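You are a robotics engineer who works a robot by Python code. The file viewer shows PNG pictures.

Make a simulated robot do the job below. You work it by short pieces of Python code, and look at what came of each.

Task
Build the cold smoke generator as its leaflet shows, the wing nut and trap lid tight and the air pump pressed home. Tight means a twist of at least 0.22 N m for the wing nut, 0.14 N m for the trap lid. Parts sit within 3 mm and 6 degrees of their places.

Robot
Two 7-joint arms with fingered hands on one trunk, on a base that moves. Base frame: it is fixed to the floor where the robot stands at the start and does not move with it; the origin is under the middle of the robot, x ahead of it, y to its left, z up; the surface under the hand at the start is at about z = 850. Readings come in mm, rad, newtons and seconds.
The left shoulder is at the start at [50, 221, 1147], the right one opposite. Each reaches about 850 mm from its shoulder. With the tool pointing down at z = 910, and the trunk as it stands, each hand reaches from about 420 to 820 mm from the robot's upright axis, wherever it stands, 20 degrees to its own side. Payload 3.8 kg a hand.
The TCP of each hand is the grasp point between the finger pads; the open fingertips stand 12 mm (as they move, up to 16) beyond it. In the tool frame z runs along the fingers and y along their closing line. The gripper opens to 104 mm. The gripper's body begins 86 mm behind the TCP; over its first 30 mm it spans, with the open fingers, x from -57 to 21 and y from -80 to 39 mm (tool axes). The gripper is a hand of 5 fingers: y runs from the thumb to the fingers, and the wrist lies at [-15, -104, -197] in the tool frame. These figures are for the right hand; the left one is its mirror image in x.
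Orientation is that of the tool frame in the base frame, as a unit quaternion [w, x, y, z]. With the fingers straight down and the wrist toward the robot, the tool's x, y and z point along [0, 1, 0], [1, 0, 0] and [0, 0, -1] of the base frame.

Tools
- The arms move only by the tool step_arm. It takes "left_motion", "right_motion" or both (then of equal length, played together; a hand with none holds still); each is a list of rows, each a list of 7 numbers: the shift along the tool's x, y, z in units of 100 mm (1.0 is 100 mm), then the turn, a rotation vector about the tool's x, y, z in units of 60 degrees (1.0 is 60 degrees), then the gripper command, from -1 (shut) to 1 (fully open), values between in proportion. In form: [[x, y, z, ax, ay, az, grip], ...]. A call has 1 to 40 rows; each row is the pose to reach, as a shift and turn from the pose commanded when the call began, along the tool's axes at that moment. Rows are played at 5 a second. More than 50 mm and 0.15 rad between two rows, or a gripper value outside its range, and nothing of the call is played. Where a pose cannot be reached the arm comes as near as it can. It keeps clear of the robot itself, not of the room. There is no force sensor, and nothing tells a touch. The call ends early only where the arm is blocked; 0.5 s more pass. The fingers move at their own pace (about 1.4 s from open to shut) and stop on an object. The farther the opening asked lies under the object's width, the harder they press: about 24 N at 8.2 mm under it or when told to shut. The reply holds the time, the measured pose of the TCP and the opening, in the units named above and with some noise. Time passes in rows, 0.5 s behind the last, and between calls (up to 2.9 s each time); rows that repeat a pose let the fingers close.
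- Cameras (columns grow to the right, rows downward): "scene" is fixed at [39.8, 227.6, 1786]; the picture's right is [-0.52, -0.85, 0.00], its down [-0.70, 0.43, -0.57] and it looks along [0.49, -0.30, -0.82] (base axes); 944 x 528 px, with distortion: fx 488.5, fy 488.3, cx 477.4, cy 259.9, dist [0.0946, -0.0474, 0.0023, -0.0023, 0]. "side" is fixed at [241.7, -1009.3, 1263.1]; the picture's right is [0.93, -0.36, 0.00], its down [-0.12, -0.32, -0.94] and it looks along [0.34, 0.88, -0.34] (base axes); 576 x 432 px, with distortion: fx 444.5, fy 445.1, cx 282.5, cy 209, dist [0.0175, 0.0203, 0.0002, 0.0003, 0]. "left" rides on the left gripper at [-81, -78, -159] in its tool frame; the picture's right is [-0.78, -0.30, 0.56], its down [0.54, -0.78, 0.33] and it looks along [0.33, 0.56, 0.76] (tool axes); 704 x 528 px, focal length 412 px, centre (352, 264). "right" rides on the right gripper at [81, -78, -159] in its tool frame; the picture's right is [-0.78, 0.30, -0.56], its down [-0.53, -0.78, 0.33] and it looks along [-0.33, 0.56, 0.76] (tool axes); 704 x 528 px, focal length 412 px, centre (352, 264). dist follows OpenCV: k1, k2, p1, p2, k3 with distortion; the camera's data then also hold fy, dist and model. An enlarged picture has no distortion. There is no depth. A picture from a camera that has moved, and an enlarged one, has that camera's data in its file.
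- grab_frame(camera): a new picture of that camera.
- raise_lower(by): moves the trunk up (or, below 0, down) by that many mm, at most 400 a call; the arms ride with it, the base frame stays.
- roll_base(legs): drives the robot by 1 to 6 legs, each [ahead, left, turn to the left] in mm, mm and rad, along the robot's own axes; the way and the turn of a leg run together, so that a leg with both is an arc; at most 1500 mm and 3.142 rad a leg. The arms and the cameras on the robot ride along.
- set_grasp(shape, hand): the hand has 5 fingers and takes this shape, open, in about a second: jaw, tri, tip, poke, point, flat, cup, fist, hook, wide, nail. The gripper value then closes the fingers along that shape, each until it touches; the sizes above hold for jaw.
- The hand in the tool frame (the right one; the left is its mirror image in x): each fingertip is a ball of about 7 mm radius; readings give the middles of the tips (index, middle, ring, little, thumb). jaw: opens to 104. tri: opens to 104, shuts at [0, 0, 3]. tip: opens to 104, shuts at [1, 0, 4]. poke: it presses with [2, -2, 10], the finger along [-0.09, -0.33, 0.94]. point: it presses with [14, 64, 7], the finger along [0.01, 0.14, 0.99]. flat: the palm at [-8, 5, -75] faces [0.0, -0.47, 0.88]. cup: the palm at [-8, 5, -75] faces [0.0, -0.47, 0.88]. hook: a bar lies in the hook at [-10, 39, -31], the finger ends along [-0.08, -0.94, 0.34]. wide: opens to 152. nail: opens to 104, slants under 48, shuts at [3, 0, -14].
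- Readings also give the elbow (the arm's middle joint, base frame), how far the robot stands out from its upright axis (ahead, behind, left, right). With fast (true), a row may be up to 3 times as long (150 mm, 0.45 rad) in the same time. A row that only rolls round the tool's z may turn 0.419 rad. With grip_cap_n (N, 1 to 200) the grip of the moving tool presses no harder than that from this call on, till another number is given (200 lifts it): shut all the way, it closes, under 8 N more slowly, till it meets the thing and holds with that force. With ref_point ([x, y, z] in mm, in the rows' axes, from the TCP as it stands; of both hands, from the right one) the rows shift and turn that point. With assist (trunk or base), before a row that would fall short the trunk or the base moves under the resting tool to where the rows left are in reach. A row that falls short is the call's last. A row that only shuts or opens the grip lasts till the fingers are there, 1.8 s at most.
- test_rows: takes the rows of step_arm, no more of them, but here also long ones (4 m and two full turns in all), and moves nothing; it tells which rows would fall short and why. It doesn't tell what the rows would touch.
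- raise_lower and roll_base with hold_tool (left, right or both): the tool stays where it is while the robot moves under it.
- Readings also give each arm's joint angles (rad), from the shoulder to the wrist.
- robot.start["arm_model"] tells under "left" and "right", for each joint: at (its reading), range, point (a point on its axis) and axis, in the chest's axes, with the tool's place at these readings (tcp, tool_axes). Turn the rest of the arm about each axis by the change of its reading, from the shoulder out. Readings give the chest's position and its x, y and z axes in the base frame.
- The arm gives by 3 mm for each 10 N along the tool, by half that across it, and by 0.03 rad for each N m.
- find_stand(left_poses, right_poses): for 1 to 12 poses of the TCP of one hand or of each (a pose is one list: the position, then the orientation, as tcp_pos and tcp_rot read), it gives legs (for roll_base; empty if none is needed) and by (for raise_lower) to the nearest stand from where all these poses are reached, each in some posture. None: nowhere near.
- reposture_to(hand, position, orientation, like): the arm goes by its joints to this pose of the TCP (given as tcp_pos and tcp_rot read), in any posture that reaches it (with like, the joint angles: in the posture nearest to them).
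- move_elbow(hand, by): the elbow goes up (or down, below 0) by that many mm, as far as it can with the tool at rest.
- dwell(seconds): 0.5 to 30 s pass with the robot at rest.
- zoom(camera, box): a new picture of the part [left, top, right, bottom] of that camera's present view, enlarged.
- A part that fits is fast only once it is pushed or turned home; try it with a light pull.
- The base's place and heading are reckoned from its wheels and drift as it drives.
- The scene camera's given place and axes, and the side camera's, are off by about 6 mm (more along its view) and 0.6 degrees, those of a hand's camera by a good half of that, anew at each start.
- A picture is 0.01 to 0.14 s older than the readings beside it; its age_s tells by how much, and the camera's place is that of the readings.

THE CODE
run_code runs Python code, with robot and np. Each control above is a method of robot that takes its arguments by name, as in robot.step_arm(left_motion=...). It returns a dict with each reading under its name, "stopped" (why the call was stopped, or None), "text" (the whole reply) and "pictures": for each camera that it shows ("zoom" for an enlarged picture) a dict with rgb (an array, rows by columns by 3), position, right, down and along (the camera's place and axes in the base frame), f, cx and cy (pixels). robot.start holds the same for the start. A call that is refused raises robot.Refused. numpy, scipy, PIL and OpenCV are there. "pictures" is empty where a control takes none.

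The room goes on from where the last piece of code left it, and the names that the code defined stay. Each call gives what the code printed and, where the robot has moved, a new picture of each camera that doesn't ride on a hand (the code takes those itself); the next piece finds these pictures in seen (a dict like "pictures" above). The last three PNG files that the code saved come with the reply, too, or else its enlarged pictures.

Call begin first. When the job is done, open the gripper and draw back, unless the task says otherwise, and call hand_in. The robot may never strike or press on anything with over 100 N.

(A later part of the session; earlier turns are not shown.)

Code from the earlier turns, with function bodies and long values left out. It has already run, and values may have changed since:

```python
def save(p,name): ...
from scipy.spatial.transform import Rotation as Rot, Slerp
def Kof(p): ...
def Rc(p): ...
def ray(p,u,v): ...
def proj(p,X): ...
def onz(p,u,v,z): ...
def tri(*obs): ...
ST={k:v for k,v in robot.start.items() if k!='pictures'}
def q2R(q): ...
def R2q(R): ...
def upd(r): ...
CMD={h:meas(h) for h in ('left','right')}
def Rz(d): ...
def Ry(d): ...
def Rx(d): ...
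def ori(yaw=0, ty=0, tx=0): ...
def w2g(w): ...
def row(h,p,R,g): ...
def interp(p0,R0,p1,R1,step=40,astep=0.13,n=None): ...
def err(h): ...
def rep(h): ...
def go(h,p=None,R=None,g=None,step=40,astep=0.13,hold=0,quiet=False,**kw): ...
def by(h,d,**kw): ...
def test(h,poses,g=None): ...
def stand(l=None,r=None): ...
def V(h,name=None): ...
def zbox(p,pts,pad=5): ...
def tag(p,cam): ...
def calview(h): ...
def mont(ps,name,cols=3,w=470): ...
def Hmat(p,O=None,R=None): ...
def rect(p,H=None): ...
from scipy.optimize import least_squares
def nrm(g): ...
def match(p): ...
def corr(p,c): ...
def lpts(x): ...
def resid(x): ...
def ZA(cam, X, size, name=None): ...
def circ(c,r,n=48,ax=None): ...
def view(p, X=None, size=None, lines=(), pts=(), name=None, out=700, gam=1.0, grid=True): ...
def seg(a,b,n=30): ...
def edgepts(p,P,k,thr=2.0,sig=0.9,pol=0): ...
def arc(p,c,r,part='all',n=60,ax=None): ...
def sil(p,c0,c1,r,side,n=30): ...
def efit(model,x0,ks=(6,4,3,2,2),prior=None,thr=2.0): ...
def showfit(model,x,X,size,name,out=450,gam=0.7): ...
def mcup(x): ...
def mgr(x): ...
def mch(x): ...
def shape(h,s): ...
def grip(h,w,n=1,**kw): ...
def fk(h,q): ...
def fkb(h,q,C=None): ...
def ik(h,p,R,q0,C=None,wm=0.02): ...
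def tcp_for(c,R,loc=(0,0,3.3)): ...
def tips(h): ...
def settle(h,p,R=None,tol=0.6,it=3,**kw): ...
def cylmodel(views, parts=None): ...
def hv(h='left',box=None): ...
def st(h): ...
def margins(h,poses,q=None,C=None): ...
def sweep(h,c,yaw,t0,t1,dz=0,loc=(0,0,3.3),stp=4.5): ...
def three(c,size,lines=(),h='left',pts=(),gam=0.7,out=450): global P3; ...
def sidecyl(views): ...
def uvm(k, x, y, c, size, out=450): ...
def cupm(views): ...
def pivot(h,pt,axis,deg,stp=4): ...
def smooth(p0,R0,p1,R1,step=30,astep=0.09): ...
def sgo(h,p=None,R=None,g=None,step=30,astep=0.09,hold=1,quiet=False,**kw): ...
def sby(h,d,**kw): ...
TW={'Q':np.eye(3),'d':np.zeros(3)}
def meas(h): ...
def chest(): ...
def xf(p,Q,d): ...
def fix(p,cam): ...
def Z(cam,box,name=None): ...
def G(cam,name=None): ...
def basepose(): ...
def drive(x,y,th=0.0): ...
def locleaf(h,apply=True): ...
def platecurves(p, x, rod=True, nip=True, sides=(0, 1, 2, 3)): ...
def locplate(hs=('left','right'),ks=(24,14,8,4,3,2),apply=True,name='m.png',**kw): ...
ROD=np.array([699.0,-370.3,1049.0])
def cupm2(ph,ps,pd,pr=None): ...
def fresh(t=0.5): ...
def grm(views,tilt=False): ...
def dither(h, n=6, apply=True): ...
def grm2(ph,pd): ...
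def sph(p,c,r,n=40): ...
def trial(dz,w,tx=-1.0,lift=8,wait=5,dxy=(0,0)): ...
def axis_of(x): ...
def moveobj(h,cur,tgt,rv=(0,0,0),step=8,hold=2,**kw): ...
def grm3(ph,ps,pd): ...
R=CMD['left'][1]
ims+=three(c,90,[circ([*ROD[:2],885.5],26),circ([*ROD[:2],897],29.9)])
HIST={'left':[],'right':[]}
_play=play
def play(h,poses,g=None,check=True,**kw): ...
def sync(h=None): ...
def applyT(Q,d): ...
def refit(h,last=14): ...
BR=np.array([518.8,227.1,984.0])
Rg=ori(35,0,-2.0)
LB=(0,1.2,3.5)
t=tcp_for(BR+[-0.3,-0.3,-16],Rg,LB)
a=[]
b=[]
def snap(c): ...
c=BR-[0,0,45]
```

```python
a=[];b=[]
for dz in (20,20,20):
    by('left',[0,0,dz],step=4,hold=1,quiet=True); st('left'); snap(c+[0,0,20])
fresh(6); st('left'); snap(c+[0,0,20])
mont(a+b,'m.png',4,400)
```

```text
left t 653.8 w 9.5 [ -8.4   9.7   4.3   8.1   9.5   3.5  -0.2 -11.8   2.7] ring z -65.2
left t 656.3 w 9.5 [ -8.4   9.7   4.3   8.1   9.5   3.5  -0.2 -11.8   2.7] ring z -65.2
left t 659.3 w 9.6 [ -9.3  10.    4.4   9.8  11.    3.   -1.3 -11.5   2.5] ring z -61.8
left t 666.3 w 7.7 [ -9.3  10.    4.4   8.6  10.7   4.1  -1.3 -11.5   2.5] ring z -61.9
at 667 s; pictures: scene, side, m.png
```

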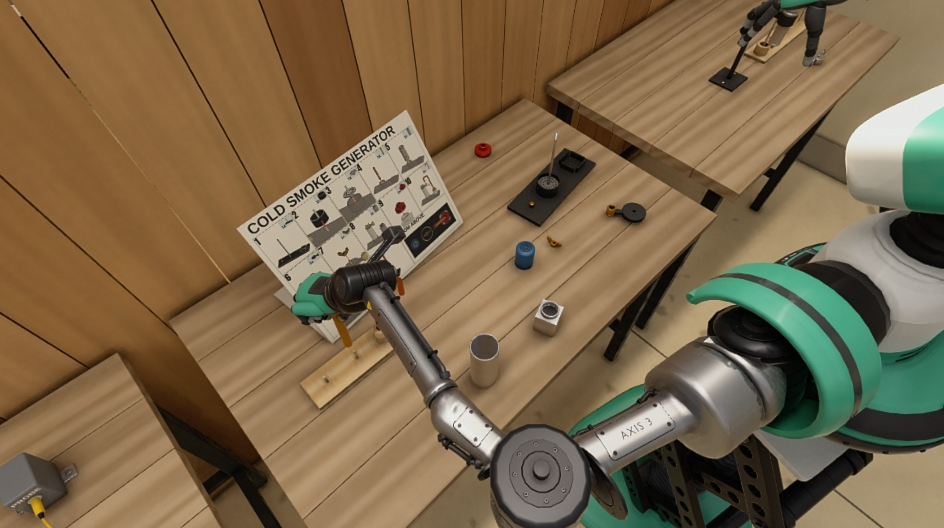

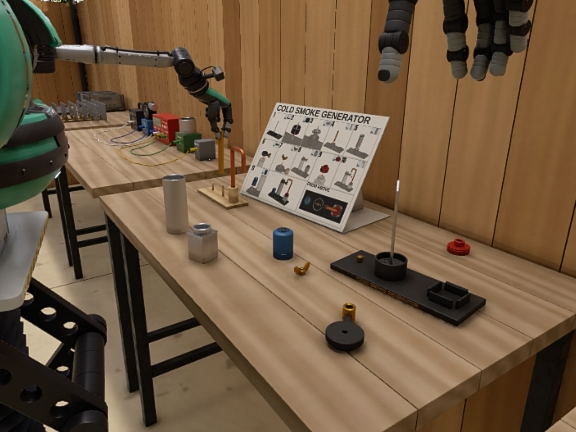

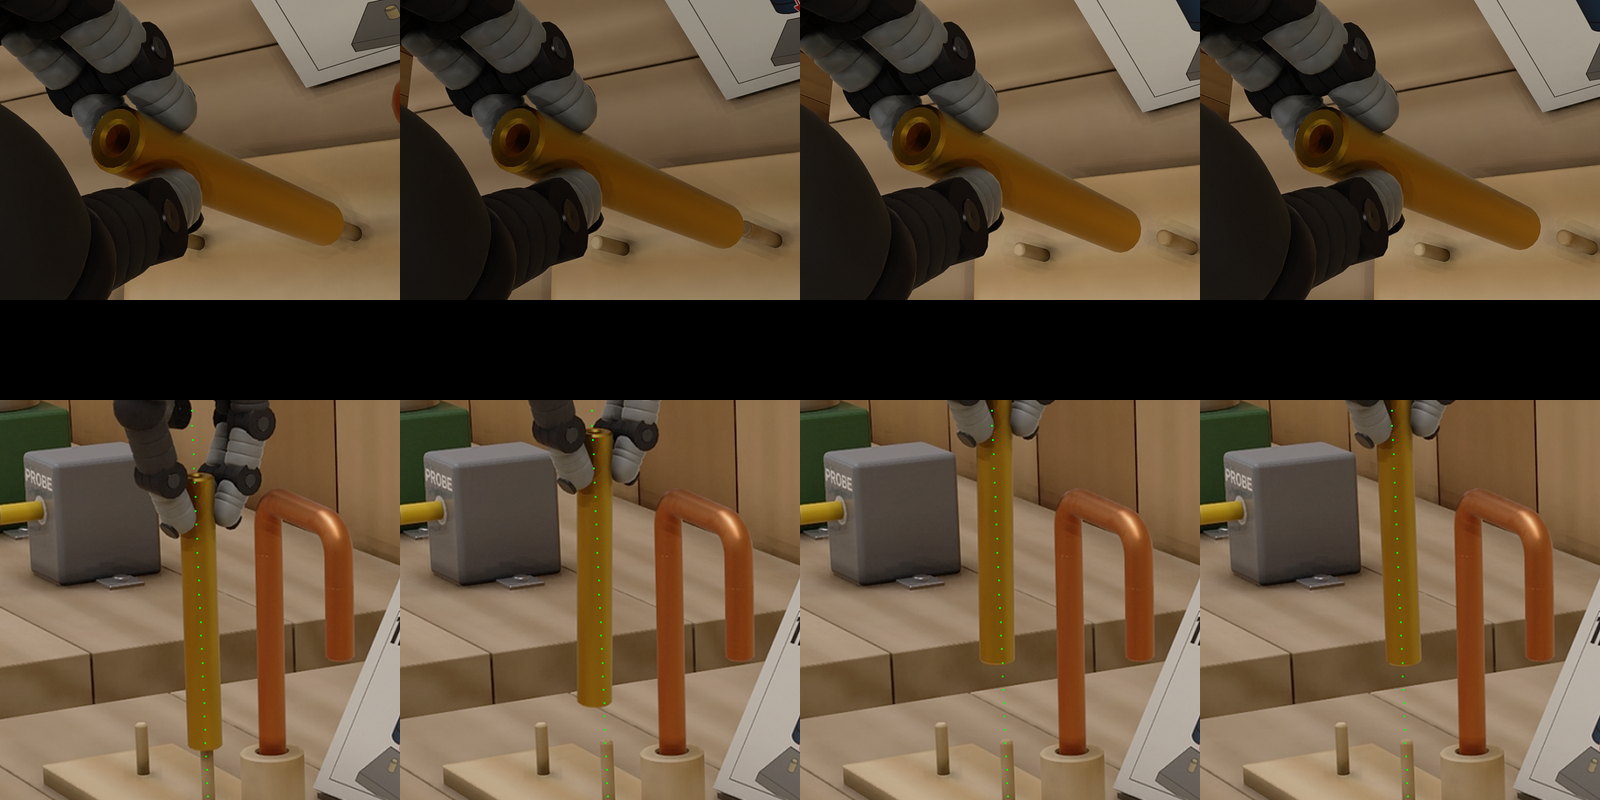

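```python
R35=CMD['left'][1].copy()
sgo('left',[505,230,1185],step=25,hold=0); st('left')
sgo('left',[540,-120,1185],Rz(-15)@R35,step=35,hold=0); st('left')
Rp=Rz(-25)@R35
sgo('left',tcp_for([ROD[0],ROD[1],1062+108],Rp,LB),Rp,step=30,hold=3); st('left'); refit('left')
cc=np.array([*ROD[:2],1110.])
ims=three(cc,160,[seg(ROD,ROD+[0,0,140])]); mont(ims,'m.png',3,500)
```

```text
left pos [ 505.62  230.05 1184.5 ] err [ 0.62  0.05 -0.5 ] [-0.09  0.19 -0.25] w 7.7 t 671.9
left t 671.9 w 7.7 [ -9.3  10.    4.4   9.1   9.9   2.7  -1.3 -11.5   2.5] ring z -63.1
left pos [ 541.68 -122.27 1185.6 ] err [ 1.68 -2.27  0.6 ] [ 0.   -0.14  0.33] w 8.4 t 676.1
left t 676.1 w 8.4 [ -7.5  11.2   3.4   9.8  11.3   3.7  -0.6 -12.9   2.4] ring z -63.1
left pos [ 698.11 -370.   1173.2 ] err [ 0.41  0.53 -0.26] [-0.08 -0.04 -0.22] w 8.0 t 680.9
left t 680.9 w 8.0 [ -7.5  11.2   3.4   7.5  11.7   3.8  -0.8 -13.1   3.1] ring z -63.1
refit left 13 [ 0.28 -0.22  0.11 -0.03  0.04 -0.03]
at 683 s; pictures: scene, side, m.png
```

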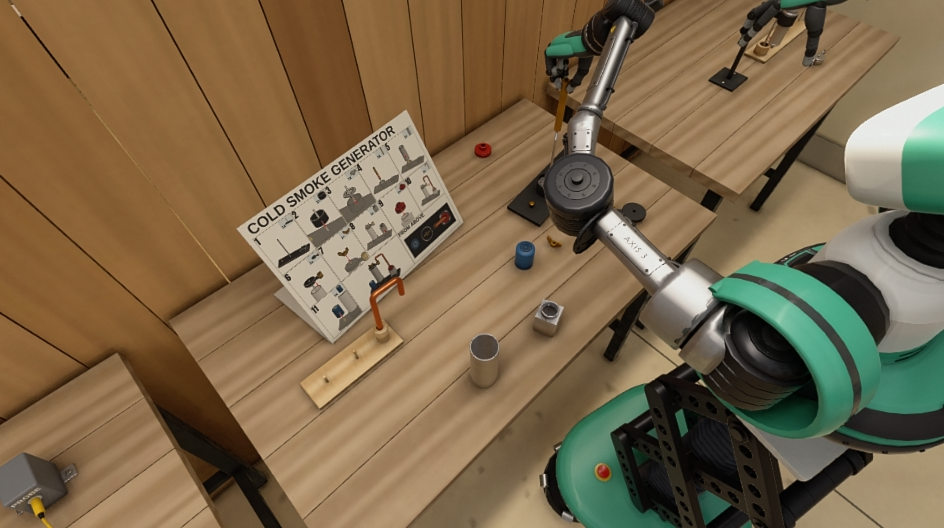

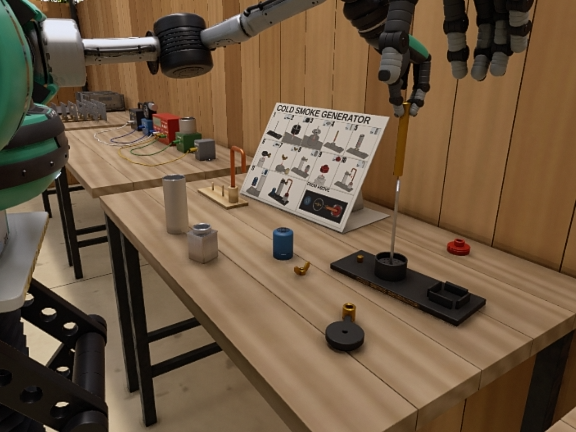

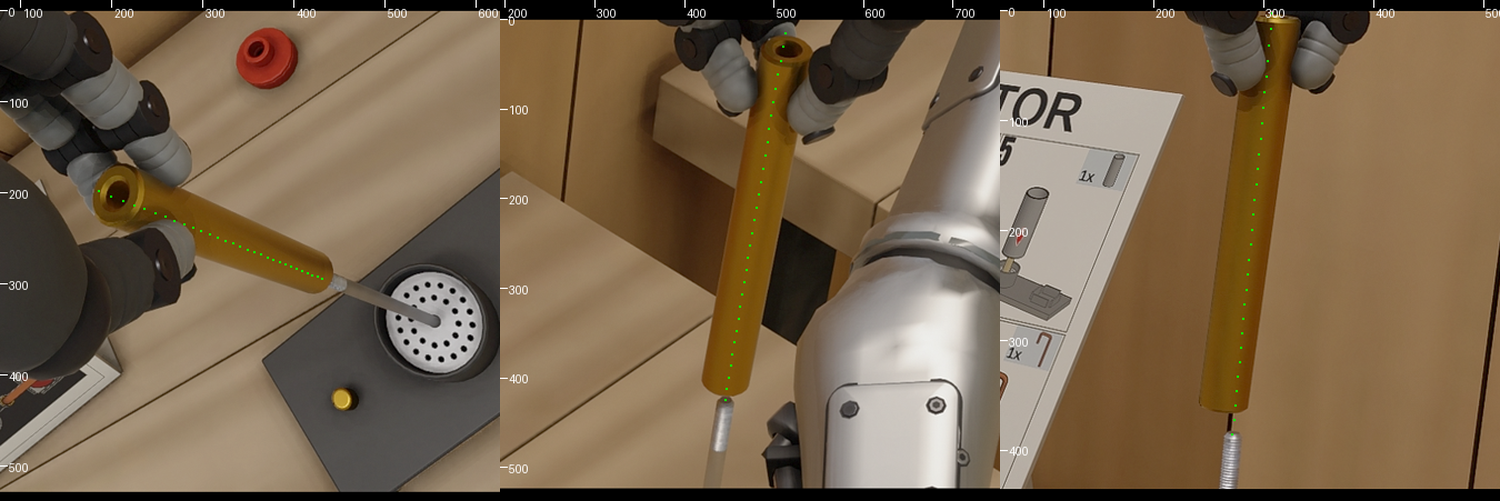

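```python
def tubem(views,r=7.5,h0=4,h1=85,bottom=True):
    def m(x):
        A=Rot.from_rotvec(np.radians([x[3],x[4],0])).as_matrix(); c=np.array(x[:3]); n=A[:,2]; o=[]
        for p in views:
            o+=[(p,sil(p,c+n*h0,c+n*h1,r,s,30)) for s in(1,-1)]
            if bottom: o+=[(p,arc(p,c,r-0.3,(-60,60),ax=A,n=14))]
        return o
    return m
def rodm(views,z0=1000,z1=1028):
    return lambda x:[(p,sil(p,[x[0],x[1],z0],[x[0],x[1],z1],2.95,s,20)) for p in views for s in(1,-1)]
def look2(c,size): return ZA('scene',c,size),ZA('side',c,size)
vs=look2([*ROD[:2],1075],150)
m=tubem(vs); xs=efit(m,[697,-369,1058,1,1],ks=(8,5,3,2)); xr=efit(rodm(vs),ROD[:2],ks=(4,3,2))
mm=lambda x:m(x)+rodm(vs)(xr); showfit(mm,xs,[*ROD[:2],1075],150,'m.png',out=600)
```

```text
fit [ 696.8  -371.94 1058.66   -0.44    1.16] med res 0.47 n 122
fit [ 698.97 -370.46] med res 0.23 n 80
at 685 s; pictures: m.png
```

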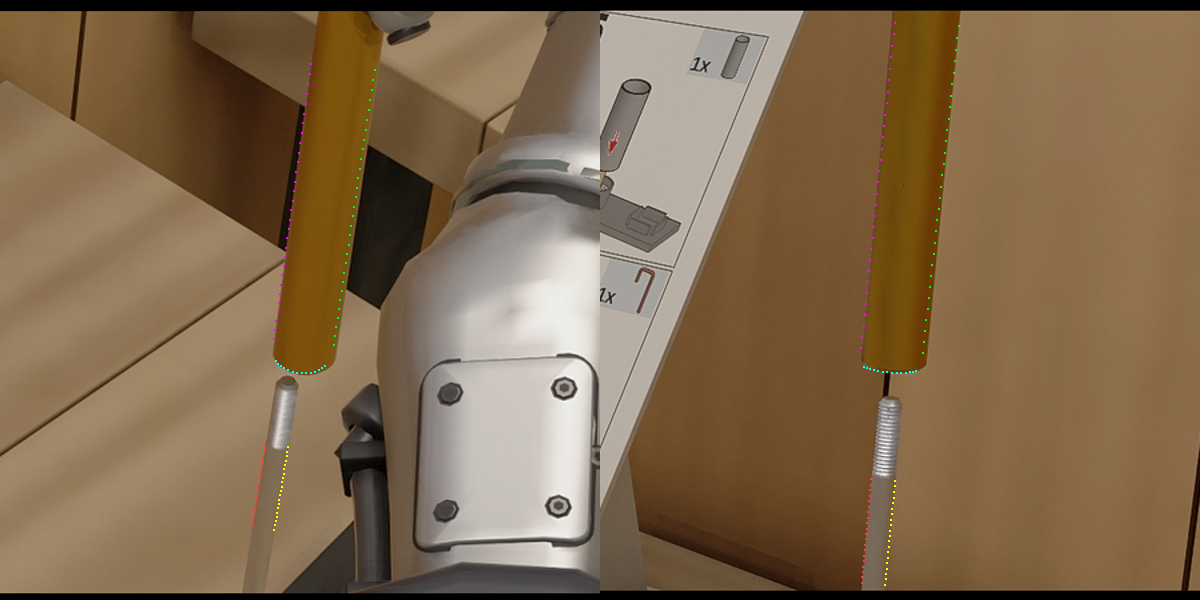

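```python
m=tubem(P3[1:],8.0); x1=efit(m,[697,-369,1058,1,1],ks=(8,5,3,2))
m=tubem(vs,8.0); x2=efit(m,xs,ks=(8,5,3,2))
vs=look2([*ROD[:2],1075],150); m=tubem(vs,8.0); xs=efit(m,x2,ks=(8,5,3,2))
showfit(m,xs,[*ROD[:2],1075],150,'m.png',out=600); fresh(); rep('left')
```

```text
fit [ 696.59 -366.6  1058.06    2.35    0.97] med res 0.25 n 139
fit [ 696.92 -372.66 1058.93   -0.91    0.7 ] med res 0.26 n 146
fit [ 698.04 -367.2  1059.13    1.88    0.09] med res 0.3 n 137
left pos [ 698.11 -370.1  1173.3 ] err [ 0.14  0.65 -0.27] [-0.05 -0.09 -0.19] w 8.8 t 689.5
at 690 s; pictures: scene, side, m.png
```

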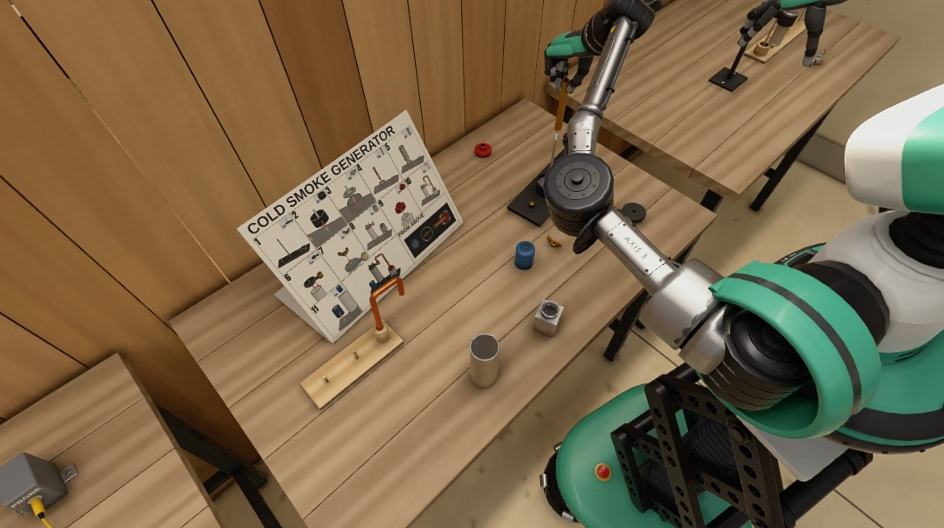

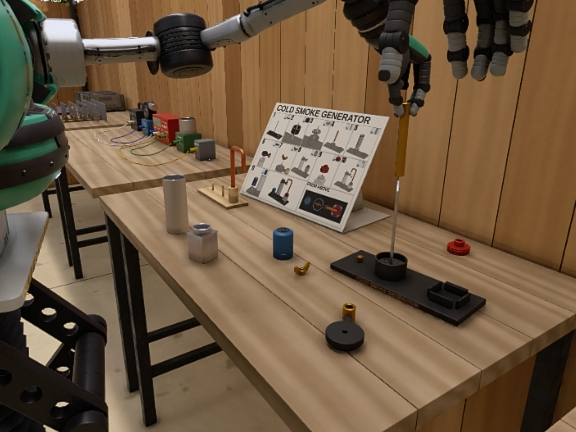

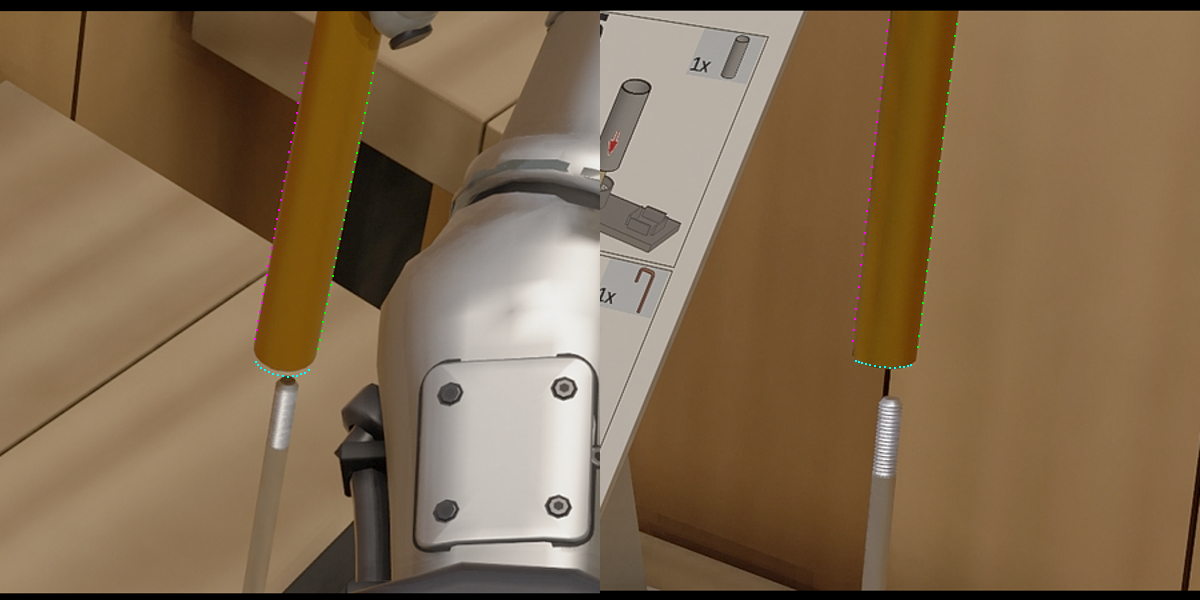

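```python
def tubefit(x0,c=None,r=8.0):
    vs=look2([*ROD[:2],1075] if c is None else c,150); m=tubem(vs,r); return efit(m,x0,ks=(14,8,5,3,2)),m
fresh(15); st('left')
X=[]
for i in range(5):
    x,m=tubefit([697.3,-369.5,1059,0.7,0.5]); X.append(x)
print(np.mean(X,0),np.std(X,0))
```

```text
left t 706.8 w 8.3 [ -8.8  10.4   3.7   8.3   9.8   3.9  -1.2 -12.    2.1] ring z -61.2
fit [ 700.36 -369.97 1057.02    0.6    -1.14] med res 0.29 n 134
fit [ 698.61 -367.59 1057.95    1.76   -0.11] med res 0.26 n 144
fit [ 699.22 -370.35 1057.53    0.26   -0.56] med res 0.27 n 133
fit [ 696.97 -368.15 1058.56    1.54    0.76] med res 0.32 n 145
fit [ 701.29 -370.3  1057.17    0.41   -1.68] med res 0.29 n 134
[ 699.29 -369.27 1057.65    0.92   -0.55] [1.48 1.16 0.56 0.61 0.84]
at 713 s; pictures: scene, side, 764_zoom.png, 765_zoom.png, 766_zoom.png
```

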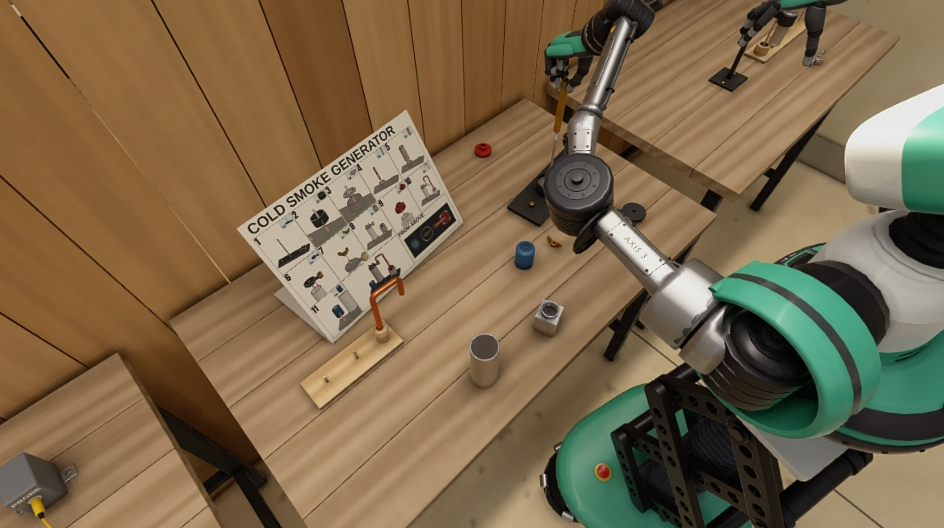

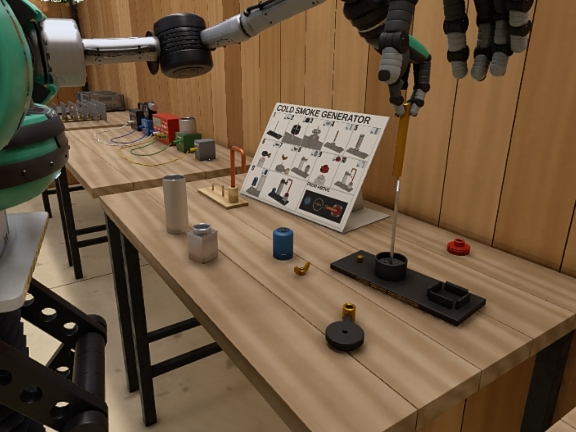

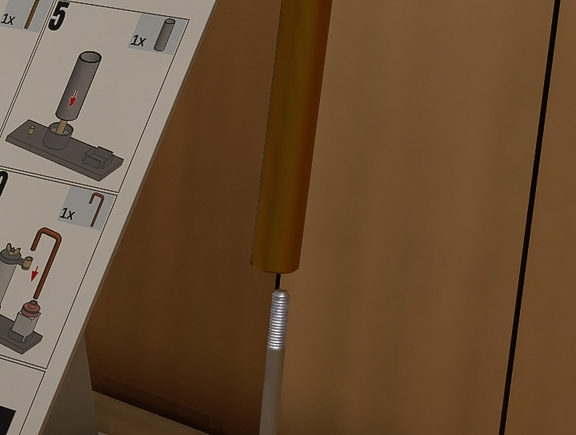

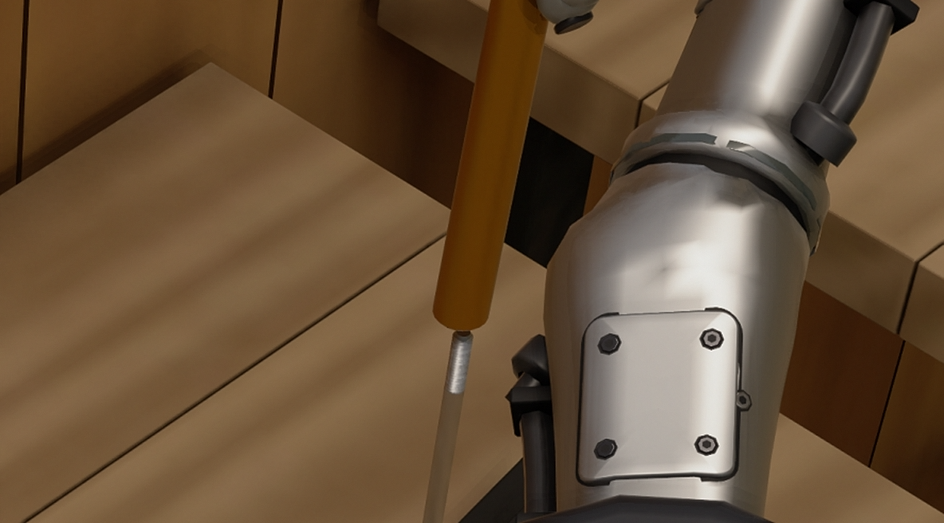

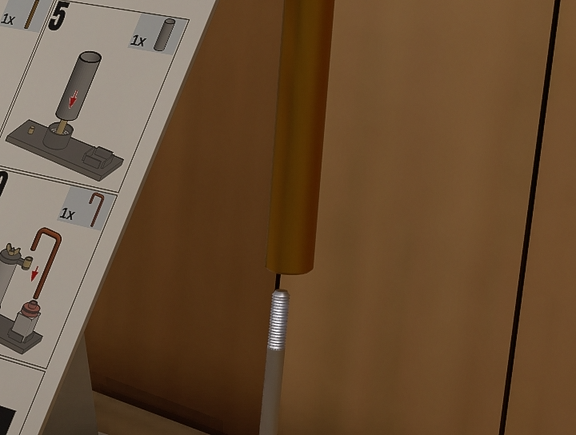

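```python
by('left',[-0.3,-1.0,-6],step=3,quiet=True)
by('left',[0,0,-12],step=1.5,hold=1,quiet=True); st('left')
x,m=tubefit([699,-370.4,1040,0,0]); mont(showfit(m,x,[*ROD[:2],1075],150,None,out=500)+[hv()],'m.png',3,500)
```

```text
left t 719.0 w 9.5 [ -8.1  10.3   3.7   9.9  11.2   2.6   0.1 -12.9   2.6] ring z -62.0
fit [ 698.46 -370.06 1039.38    0.87   -0.02] med res 0.26 n 148
at 721 s; pictures: scene, side, m.png
```

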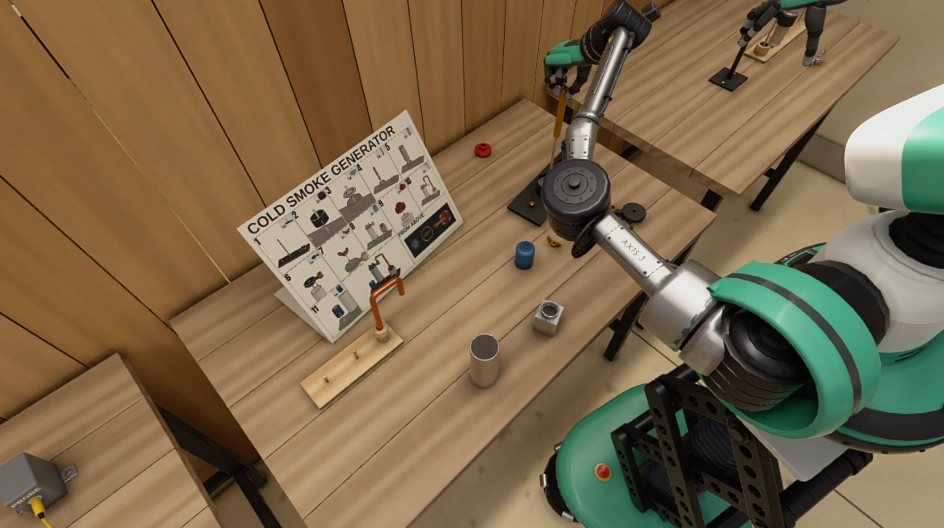

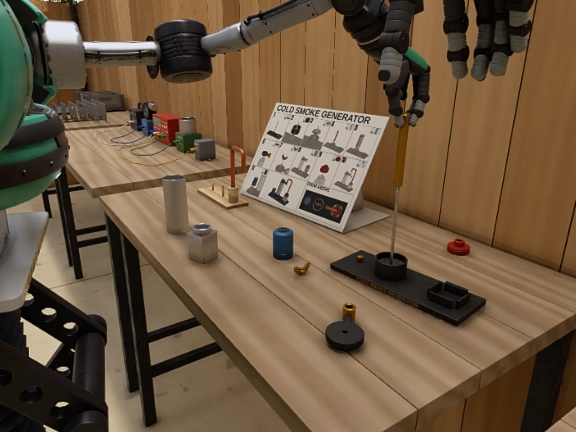

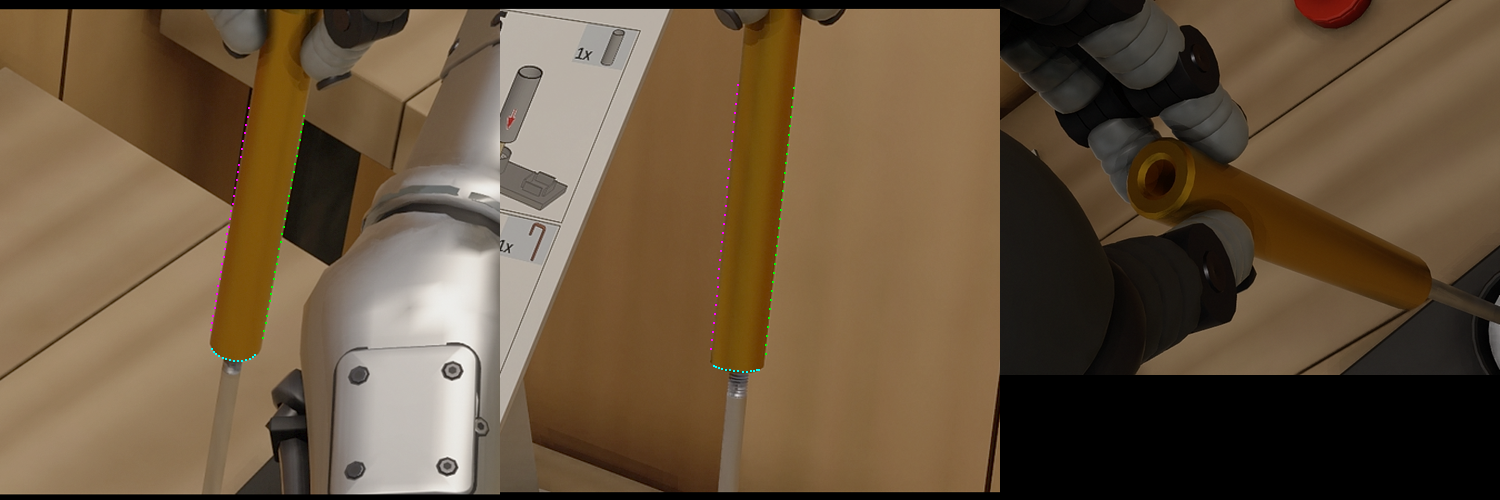

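```python
by('left',[0.5,1.3,-4],step=3,quiet=True)
sby('left',[0,0,-60],step=10); st('left')
x,m=tubefit([699,-370.4,975,0,0],[*ROD[:2],1020]); ims=showfit(m,x,[*ROD[:2],1020],150,None,out=450)
if abs(x[2]-975)<5:
    sby('left',[0,0,-80],step=10); st('left')
    c=np.array([*ROD[:2],970.]); ims+=[hv(),view(ZA('side',c,200),c,200,[circ([*ROD[:2],1009.5],8)],out=450,gam=.7)]
mont(ims,'m.png',2,520); print(ST['left_elbow'])
```

```text
left pos [ 699.22 -371.89 1090.6 ] err [ 1.05 -1.44 -0.97] [-0.05 -0.09 -0.19] w 9.4 t 727.3
left t 727.3 w 9.4 [ -8.7  11.3   3.7   9.9  11.2   2.6  -0.6 -13.2   2.7] ring z -60.8
fit [ 699.73 -370.44  974.94    0.12   -0.31] med res 0.28 n 148
left pos [ 699.32 -370.79 1010.6 ] err [ 1.14 -0.34 -0.97] [-0.05 -0.09 -0.19] w 8.3 t 732.5
left t 732.5 w 8.3 [ -8.7  11.3   3.7   8.7  11.4   3.7  -0.6 -13.2   2.7] ring z -60.7
[368.6, -128.9, 1196.0]
at 733 s; pictures: scene, side, m.png
```

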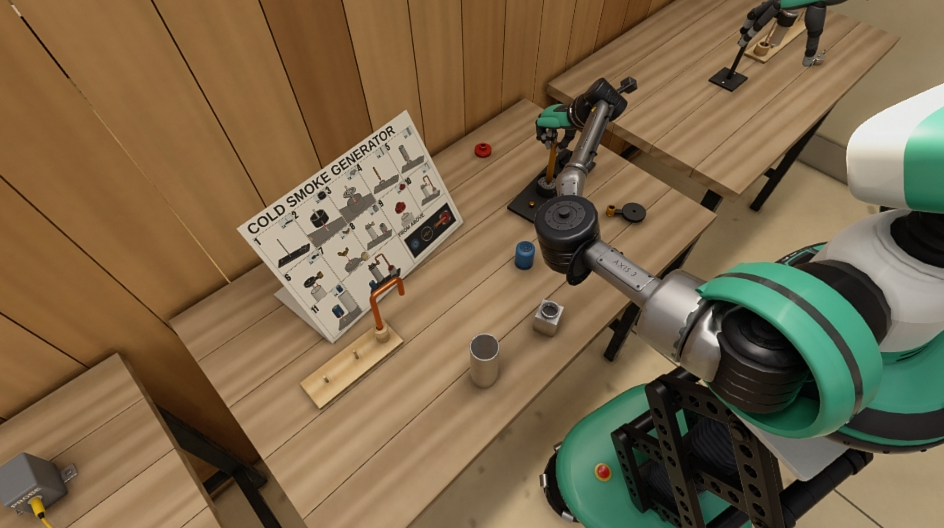

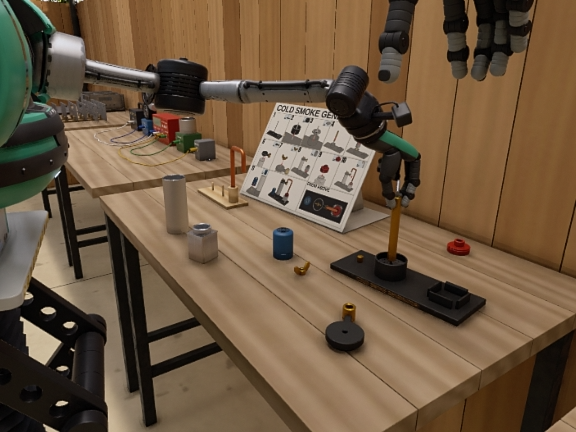

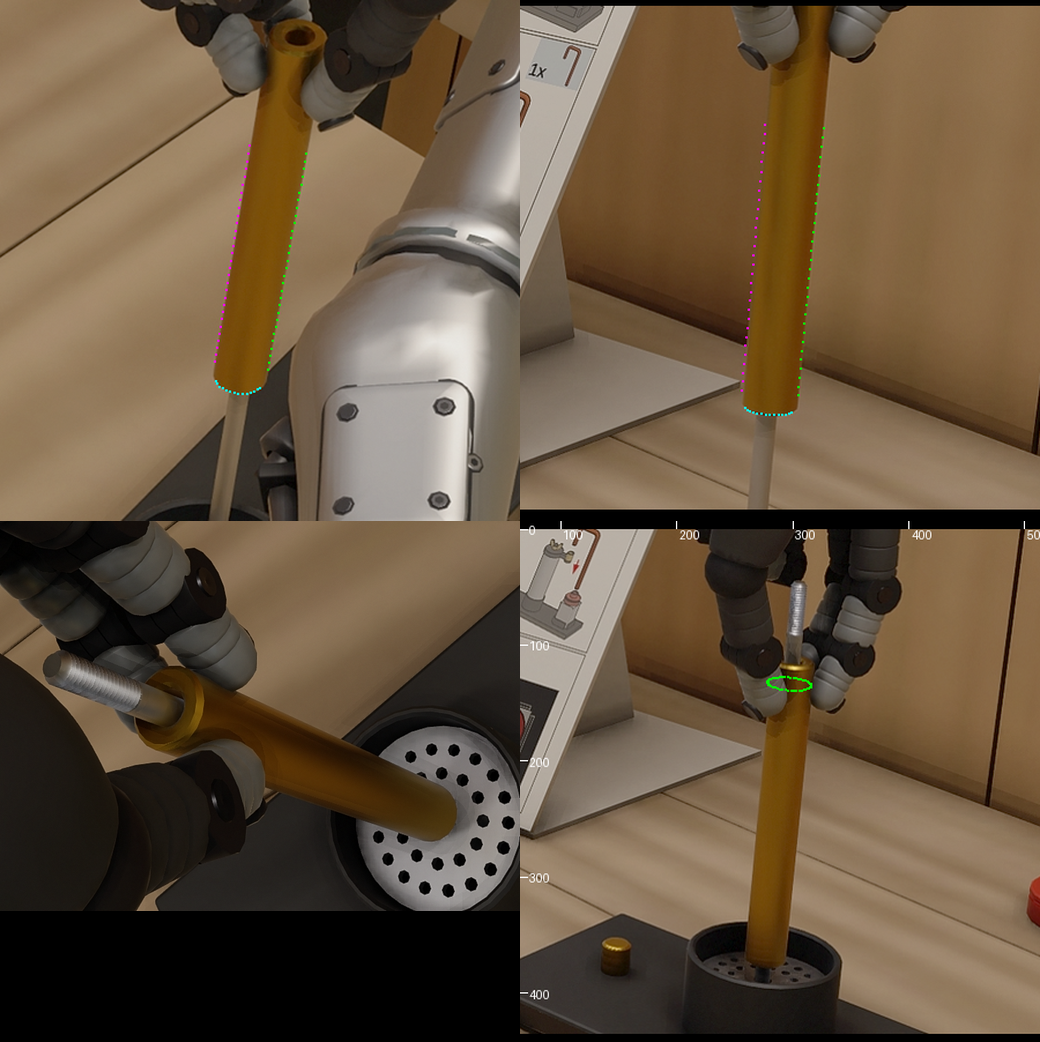

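```python
by('left',[0,0,-8],step=2,hold=1,quiet=True)
grip('left',36,n=2)
sby('left',[0,0,110],step=25)
c=np.array([*ROD[:2],970.]); ims=[view(ZA('side',c,200),c,200,[circ([*ROD[:2],1009.5],8)],out=450,gam=.7)]
CH=np.array([357.4,25.4,983.2])
for yaw in (-30,0,30):
    print(yaw,margins('left',[([*CH[:2],z],ori(yaw)) for z in (1190,1050,965)]))
Rg=ori(0,0,-1)
sgo('left',[480,-60,1120],Rg,step=40,g=w2g(80))
sgo('left',[CH[0],CH[1],1080],step=30)
sgo('left',tcp_for(CH+[0,0,25],Rg),step=20); refit('left'); print(ST['left_elbow'])
ims+=three(CH,110,[circ(CH,25.8)],pts=list(tips('left')[[0,1,4]]))
mont(ims,'m.png',2,520)
```

```text
left w 34.4 [[-9.0, 24.7, 4.3], [9.1, 25.4, 3.6], [25.4, -7.3, -55.5], [36.1, -7.8, -61.9], [-0.9, -26.1, 3.4]]
left pos [ 697.81 -370.3  1113.1 ] err [-0.36  0.15 -0.47] [-0.05 -0.09 -0.19] w 34.4 t 741.6
-30 [(0, 0.36), (0, 0.26), (0, 0.31)]
0 [(0, 0.18), (0, 0.07), (0, 0.13)]
30 [(0, 0.06), (13, 0.0), (0, 0.01)]
left pos [ 480.87  -60.58 1118.3 ] err [ 0.87 -0.58 -1.7 ] [-0.08 -0.22  0.45] w 82.6 t 747.3
left pos [ 358.34   23.71 1078.6 ] err [ 0.94 -1.69 -1.4 ] [-0.16 -0.13  0.45] w 82.6 t 750.0
left pos [ 357.24   25.11 1011.4 ] err [-0.1  -0.29 -0.1 ] [-0.08 -0.05 -0.2 ] w 82.6 t 752.2
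refit left 14 [ 0.53 -0.46 -0.78 -0.01 -0.04  0.03]
[-59.0, 83.5, 1307.9]
at 754 s; pictures: scene, side, m.png
```

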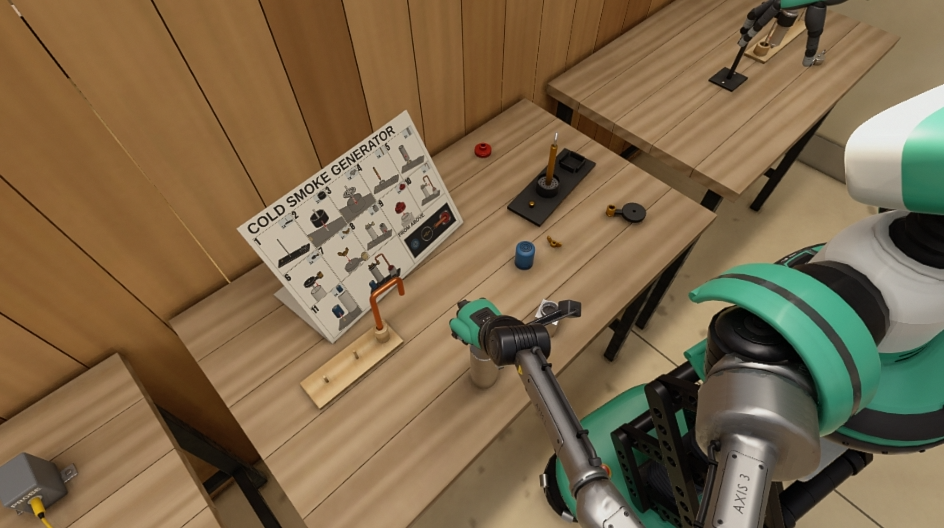

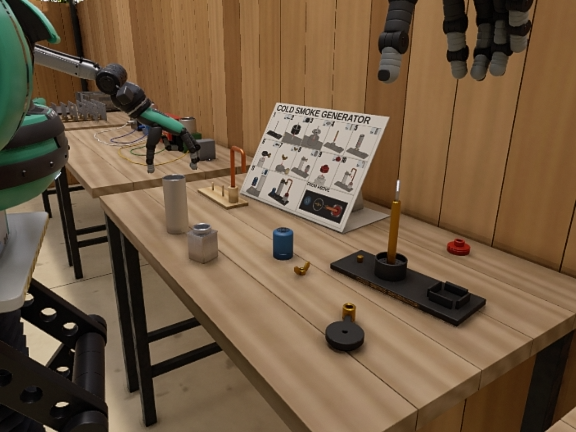

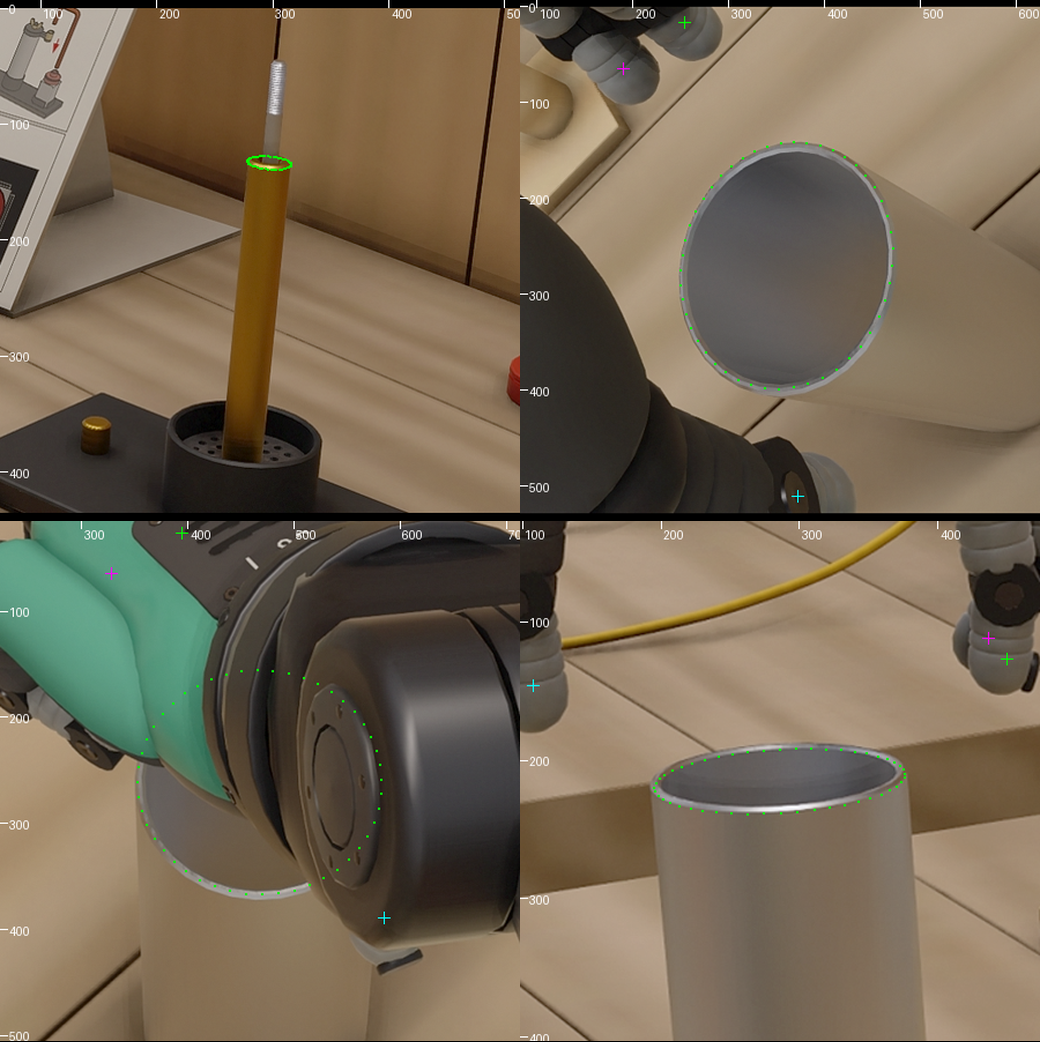

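```python
CH=np.array([357.0,25.2,984.0]); LCH=(0,0.5,3.5)
sgo('left',tcp_for(CH+[0,0,-18],Rg,LCH),step=10)
a=[];b=[]
def snap(c): a.append(hv()); b.append(view(ZA('side',c,190),c,180,[seg(CH+[0,0,60],CH-[0,0,134])],out=450,gam=.7,grid=False))
c=CH-[0,0,55]
grip('left',56,n=1); snap(c); grip('left',45.5,n=3); snap(c)
by('left',[0,0,8],step=3,hold=1,quiet=True); st('left'); snap(c)
fresh(12); st('left'); snap(c)
mont(a+b,'m.png',4,400)
```

```text
left pos [356.43  26.6  969.9 ] err [-0.01  1.4   0.41] [-0.06 -0.01 -0.23] w 82.6 t 758.1
left w 55.8 [[-8.9, 34.6, 3.6], [8.4, 34.5, 3.7], [24.8, -6.7, -55.3], [37.6, -8.2, -62.1], [0.0, -36.4, 2.7]]
left w 46.5 [[-9.0, 32.6, 3.1], [9.0, 30.7, 3.6], [24.5, -6.1, -62.5], [35.1, -6.3, -69.6], [-0.1, -30.3, 3.0]]
left t 765.1 w 46.8 [ -8.9  30.8   3.6   9.   30.7   3.6  -0.1 -30.3   3. ] ring z -63.5
left t 778.1 w 46.5 [ -8.4  30.1   3.9   9.   30.4   4.4  -1.  -31.2   2.9] ring z -63.5
at 779 s; pictures: scene, side, m.png
```

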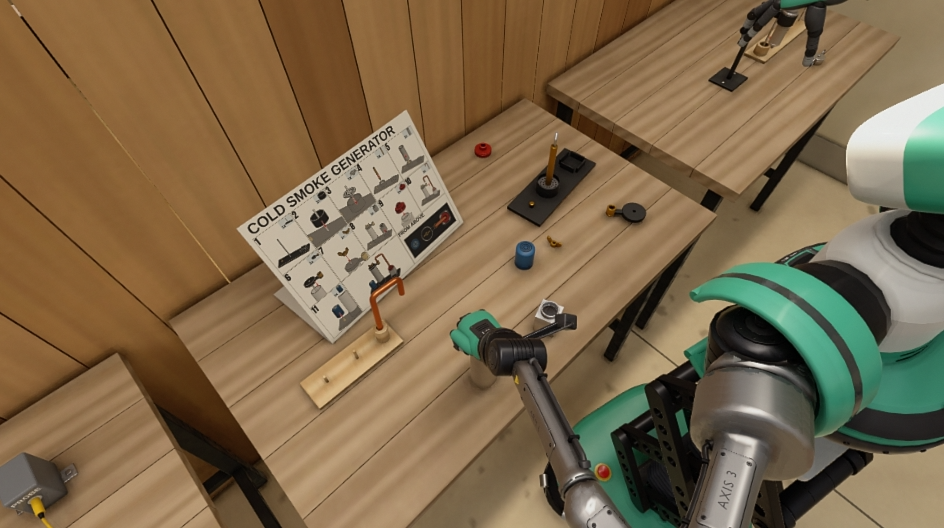

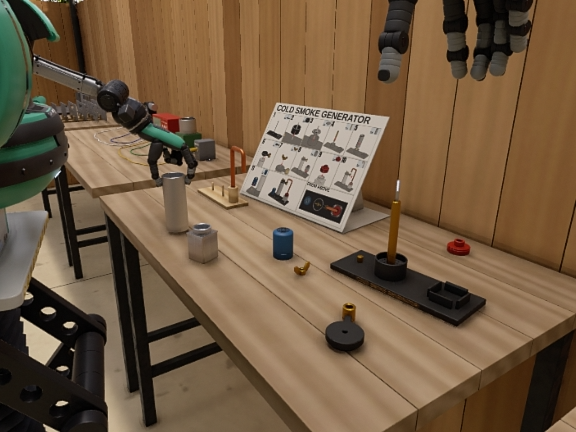

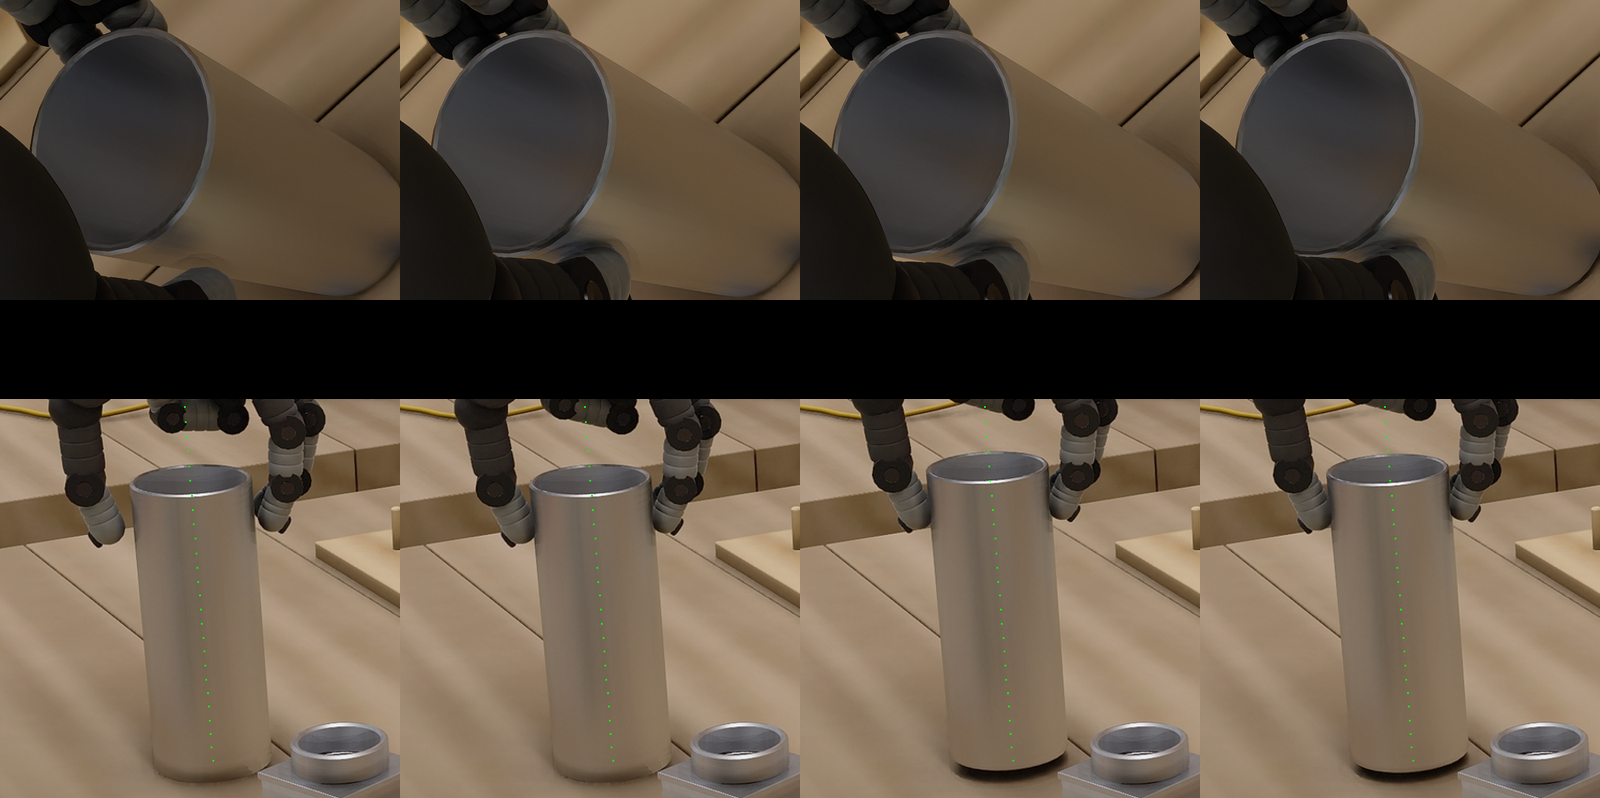

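```python
sgo('left',[400,10,1100],step=25,hold=0); st('left')
sgo('left',[560,-180,1190],step=30,hold=0); st('left')
Rp=Rz(5)@Rg
sgo('left',tcp_for([ROD[0],ROD[1],1065+117],Rp,LCH),Rp,step=30,hold=3); st('left'); refit('left')
def chfit(z0,x0=None):
    c=[*ROD[:2],z0+50]; vs=look2(c,170); m=tubem(vs,26.2,4,100); x=efit(m,[*ROD[:2],z0,0,0] if x0 is None else x0,ks=(16,10,6,3,2)); return x,showfit(m,x,c,170,None,out=500)
xs,ims=chfit(1065); mont(ims+[hv()],'m.png',3,500)
```

```text
left pos [ 399.52    9.52 1099.6 ] err [-0.48 -0.48 -0.4 ] [-0.06 -0.01 -0.23] w 47.1 t 783.6
left t 783.6 w 47.1 [ -8.1  30.5   4.2   8.7  30.7   4.    0.6 -30.1   4.2] ring z -63.5
left pos [ 559.46 -179.89 1189.3 ] err [-0.54  0.11 -0.7 ] [ 0.1  -0.01 -0.23] w 47.1 t 787.3
left t 787.3 w 47.1 [ -8.1  30.5   4.2   8.7  30.7   4.    0.6 -30.1   4.2] ring z -63.5
left pos [ 698.32 -371.29 1185.2 ] err [-0.12 -0.95 -0.29] [ 0.3  -0.28  0.07] w 46.8 t 792.2
left t 792.2 w 46.8 [ -8.1  30.5   4.2   8.7  30.7   4.    0.6 -30.1   4.2] ring z -63.5
refit left 14 [-0.13 -0.26 -0.31  0.01 -0.06 -0.07]
fit [ 696.66 -369.39 1063.69    1.24    0.53] med res 0.29 n 139
at 794 s; pictures: scene, side, m.png
```

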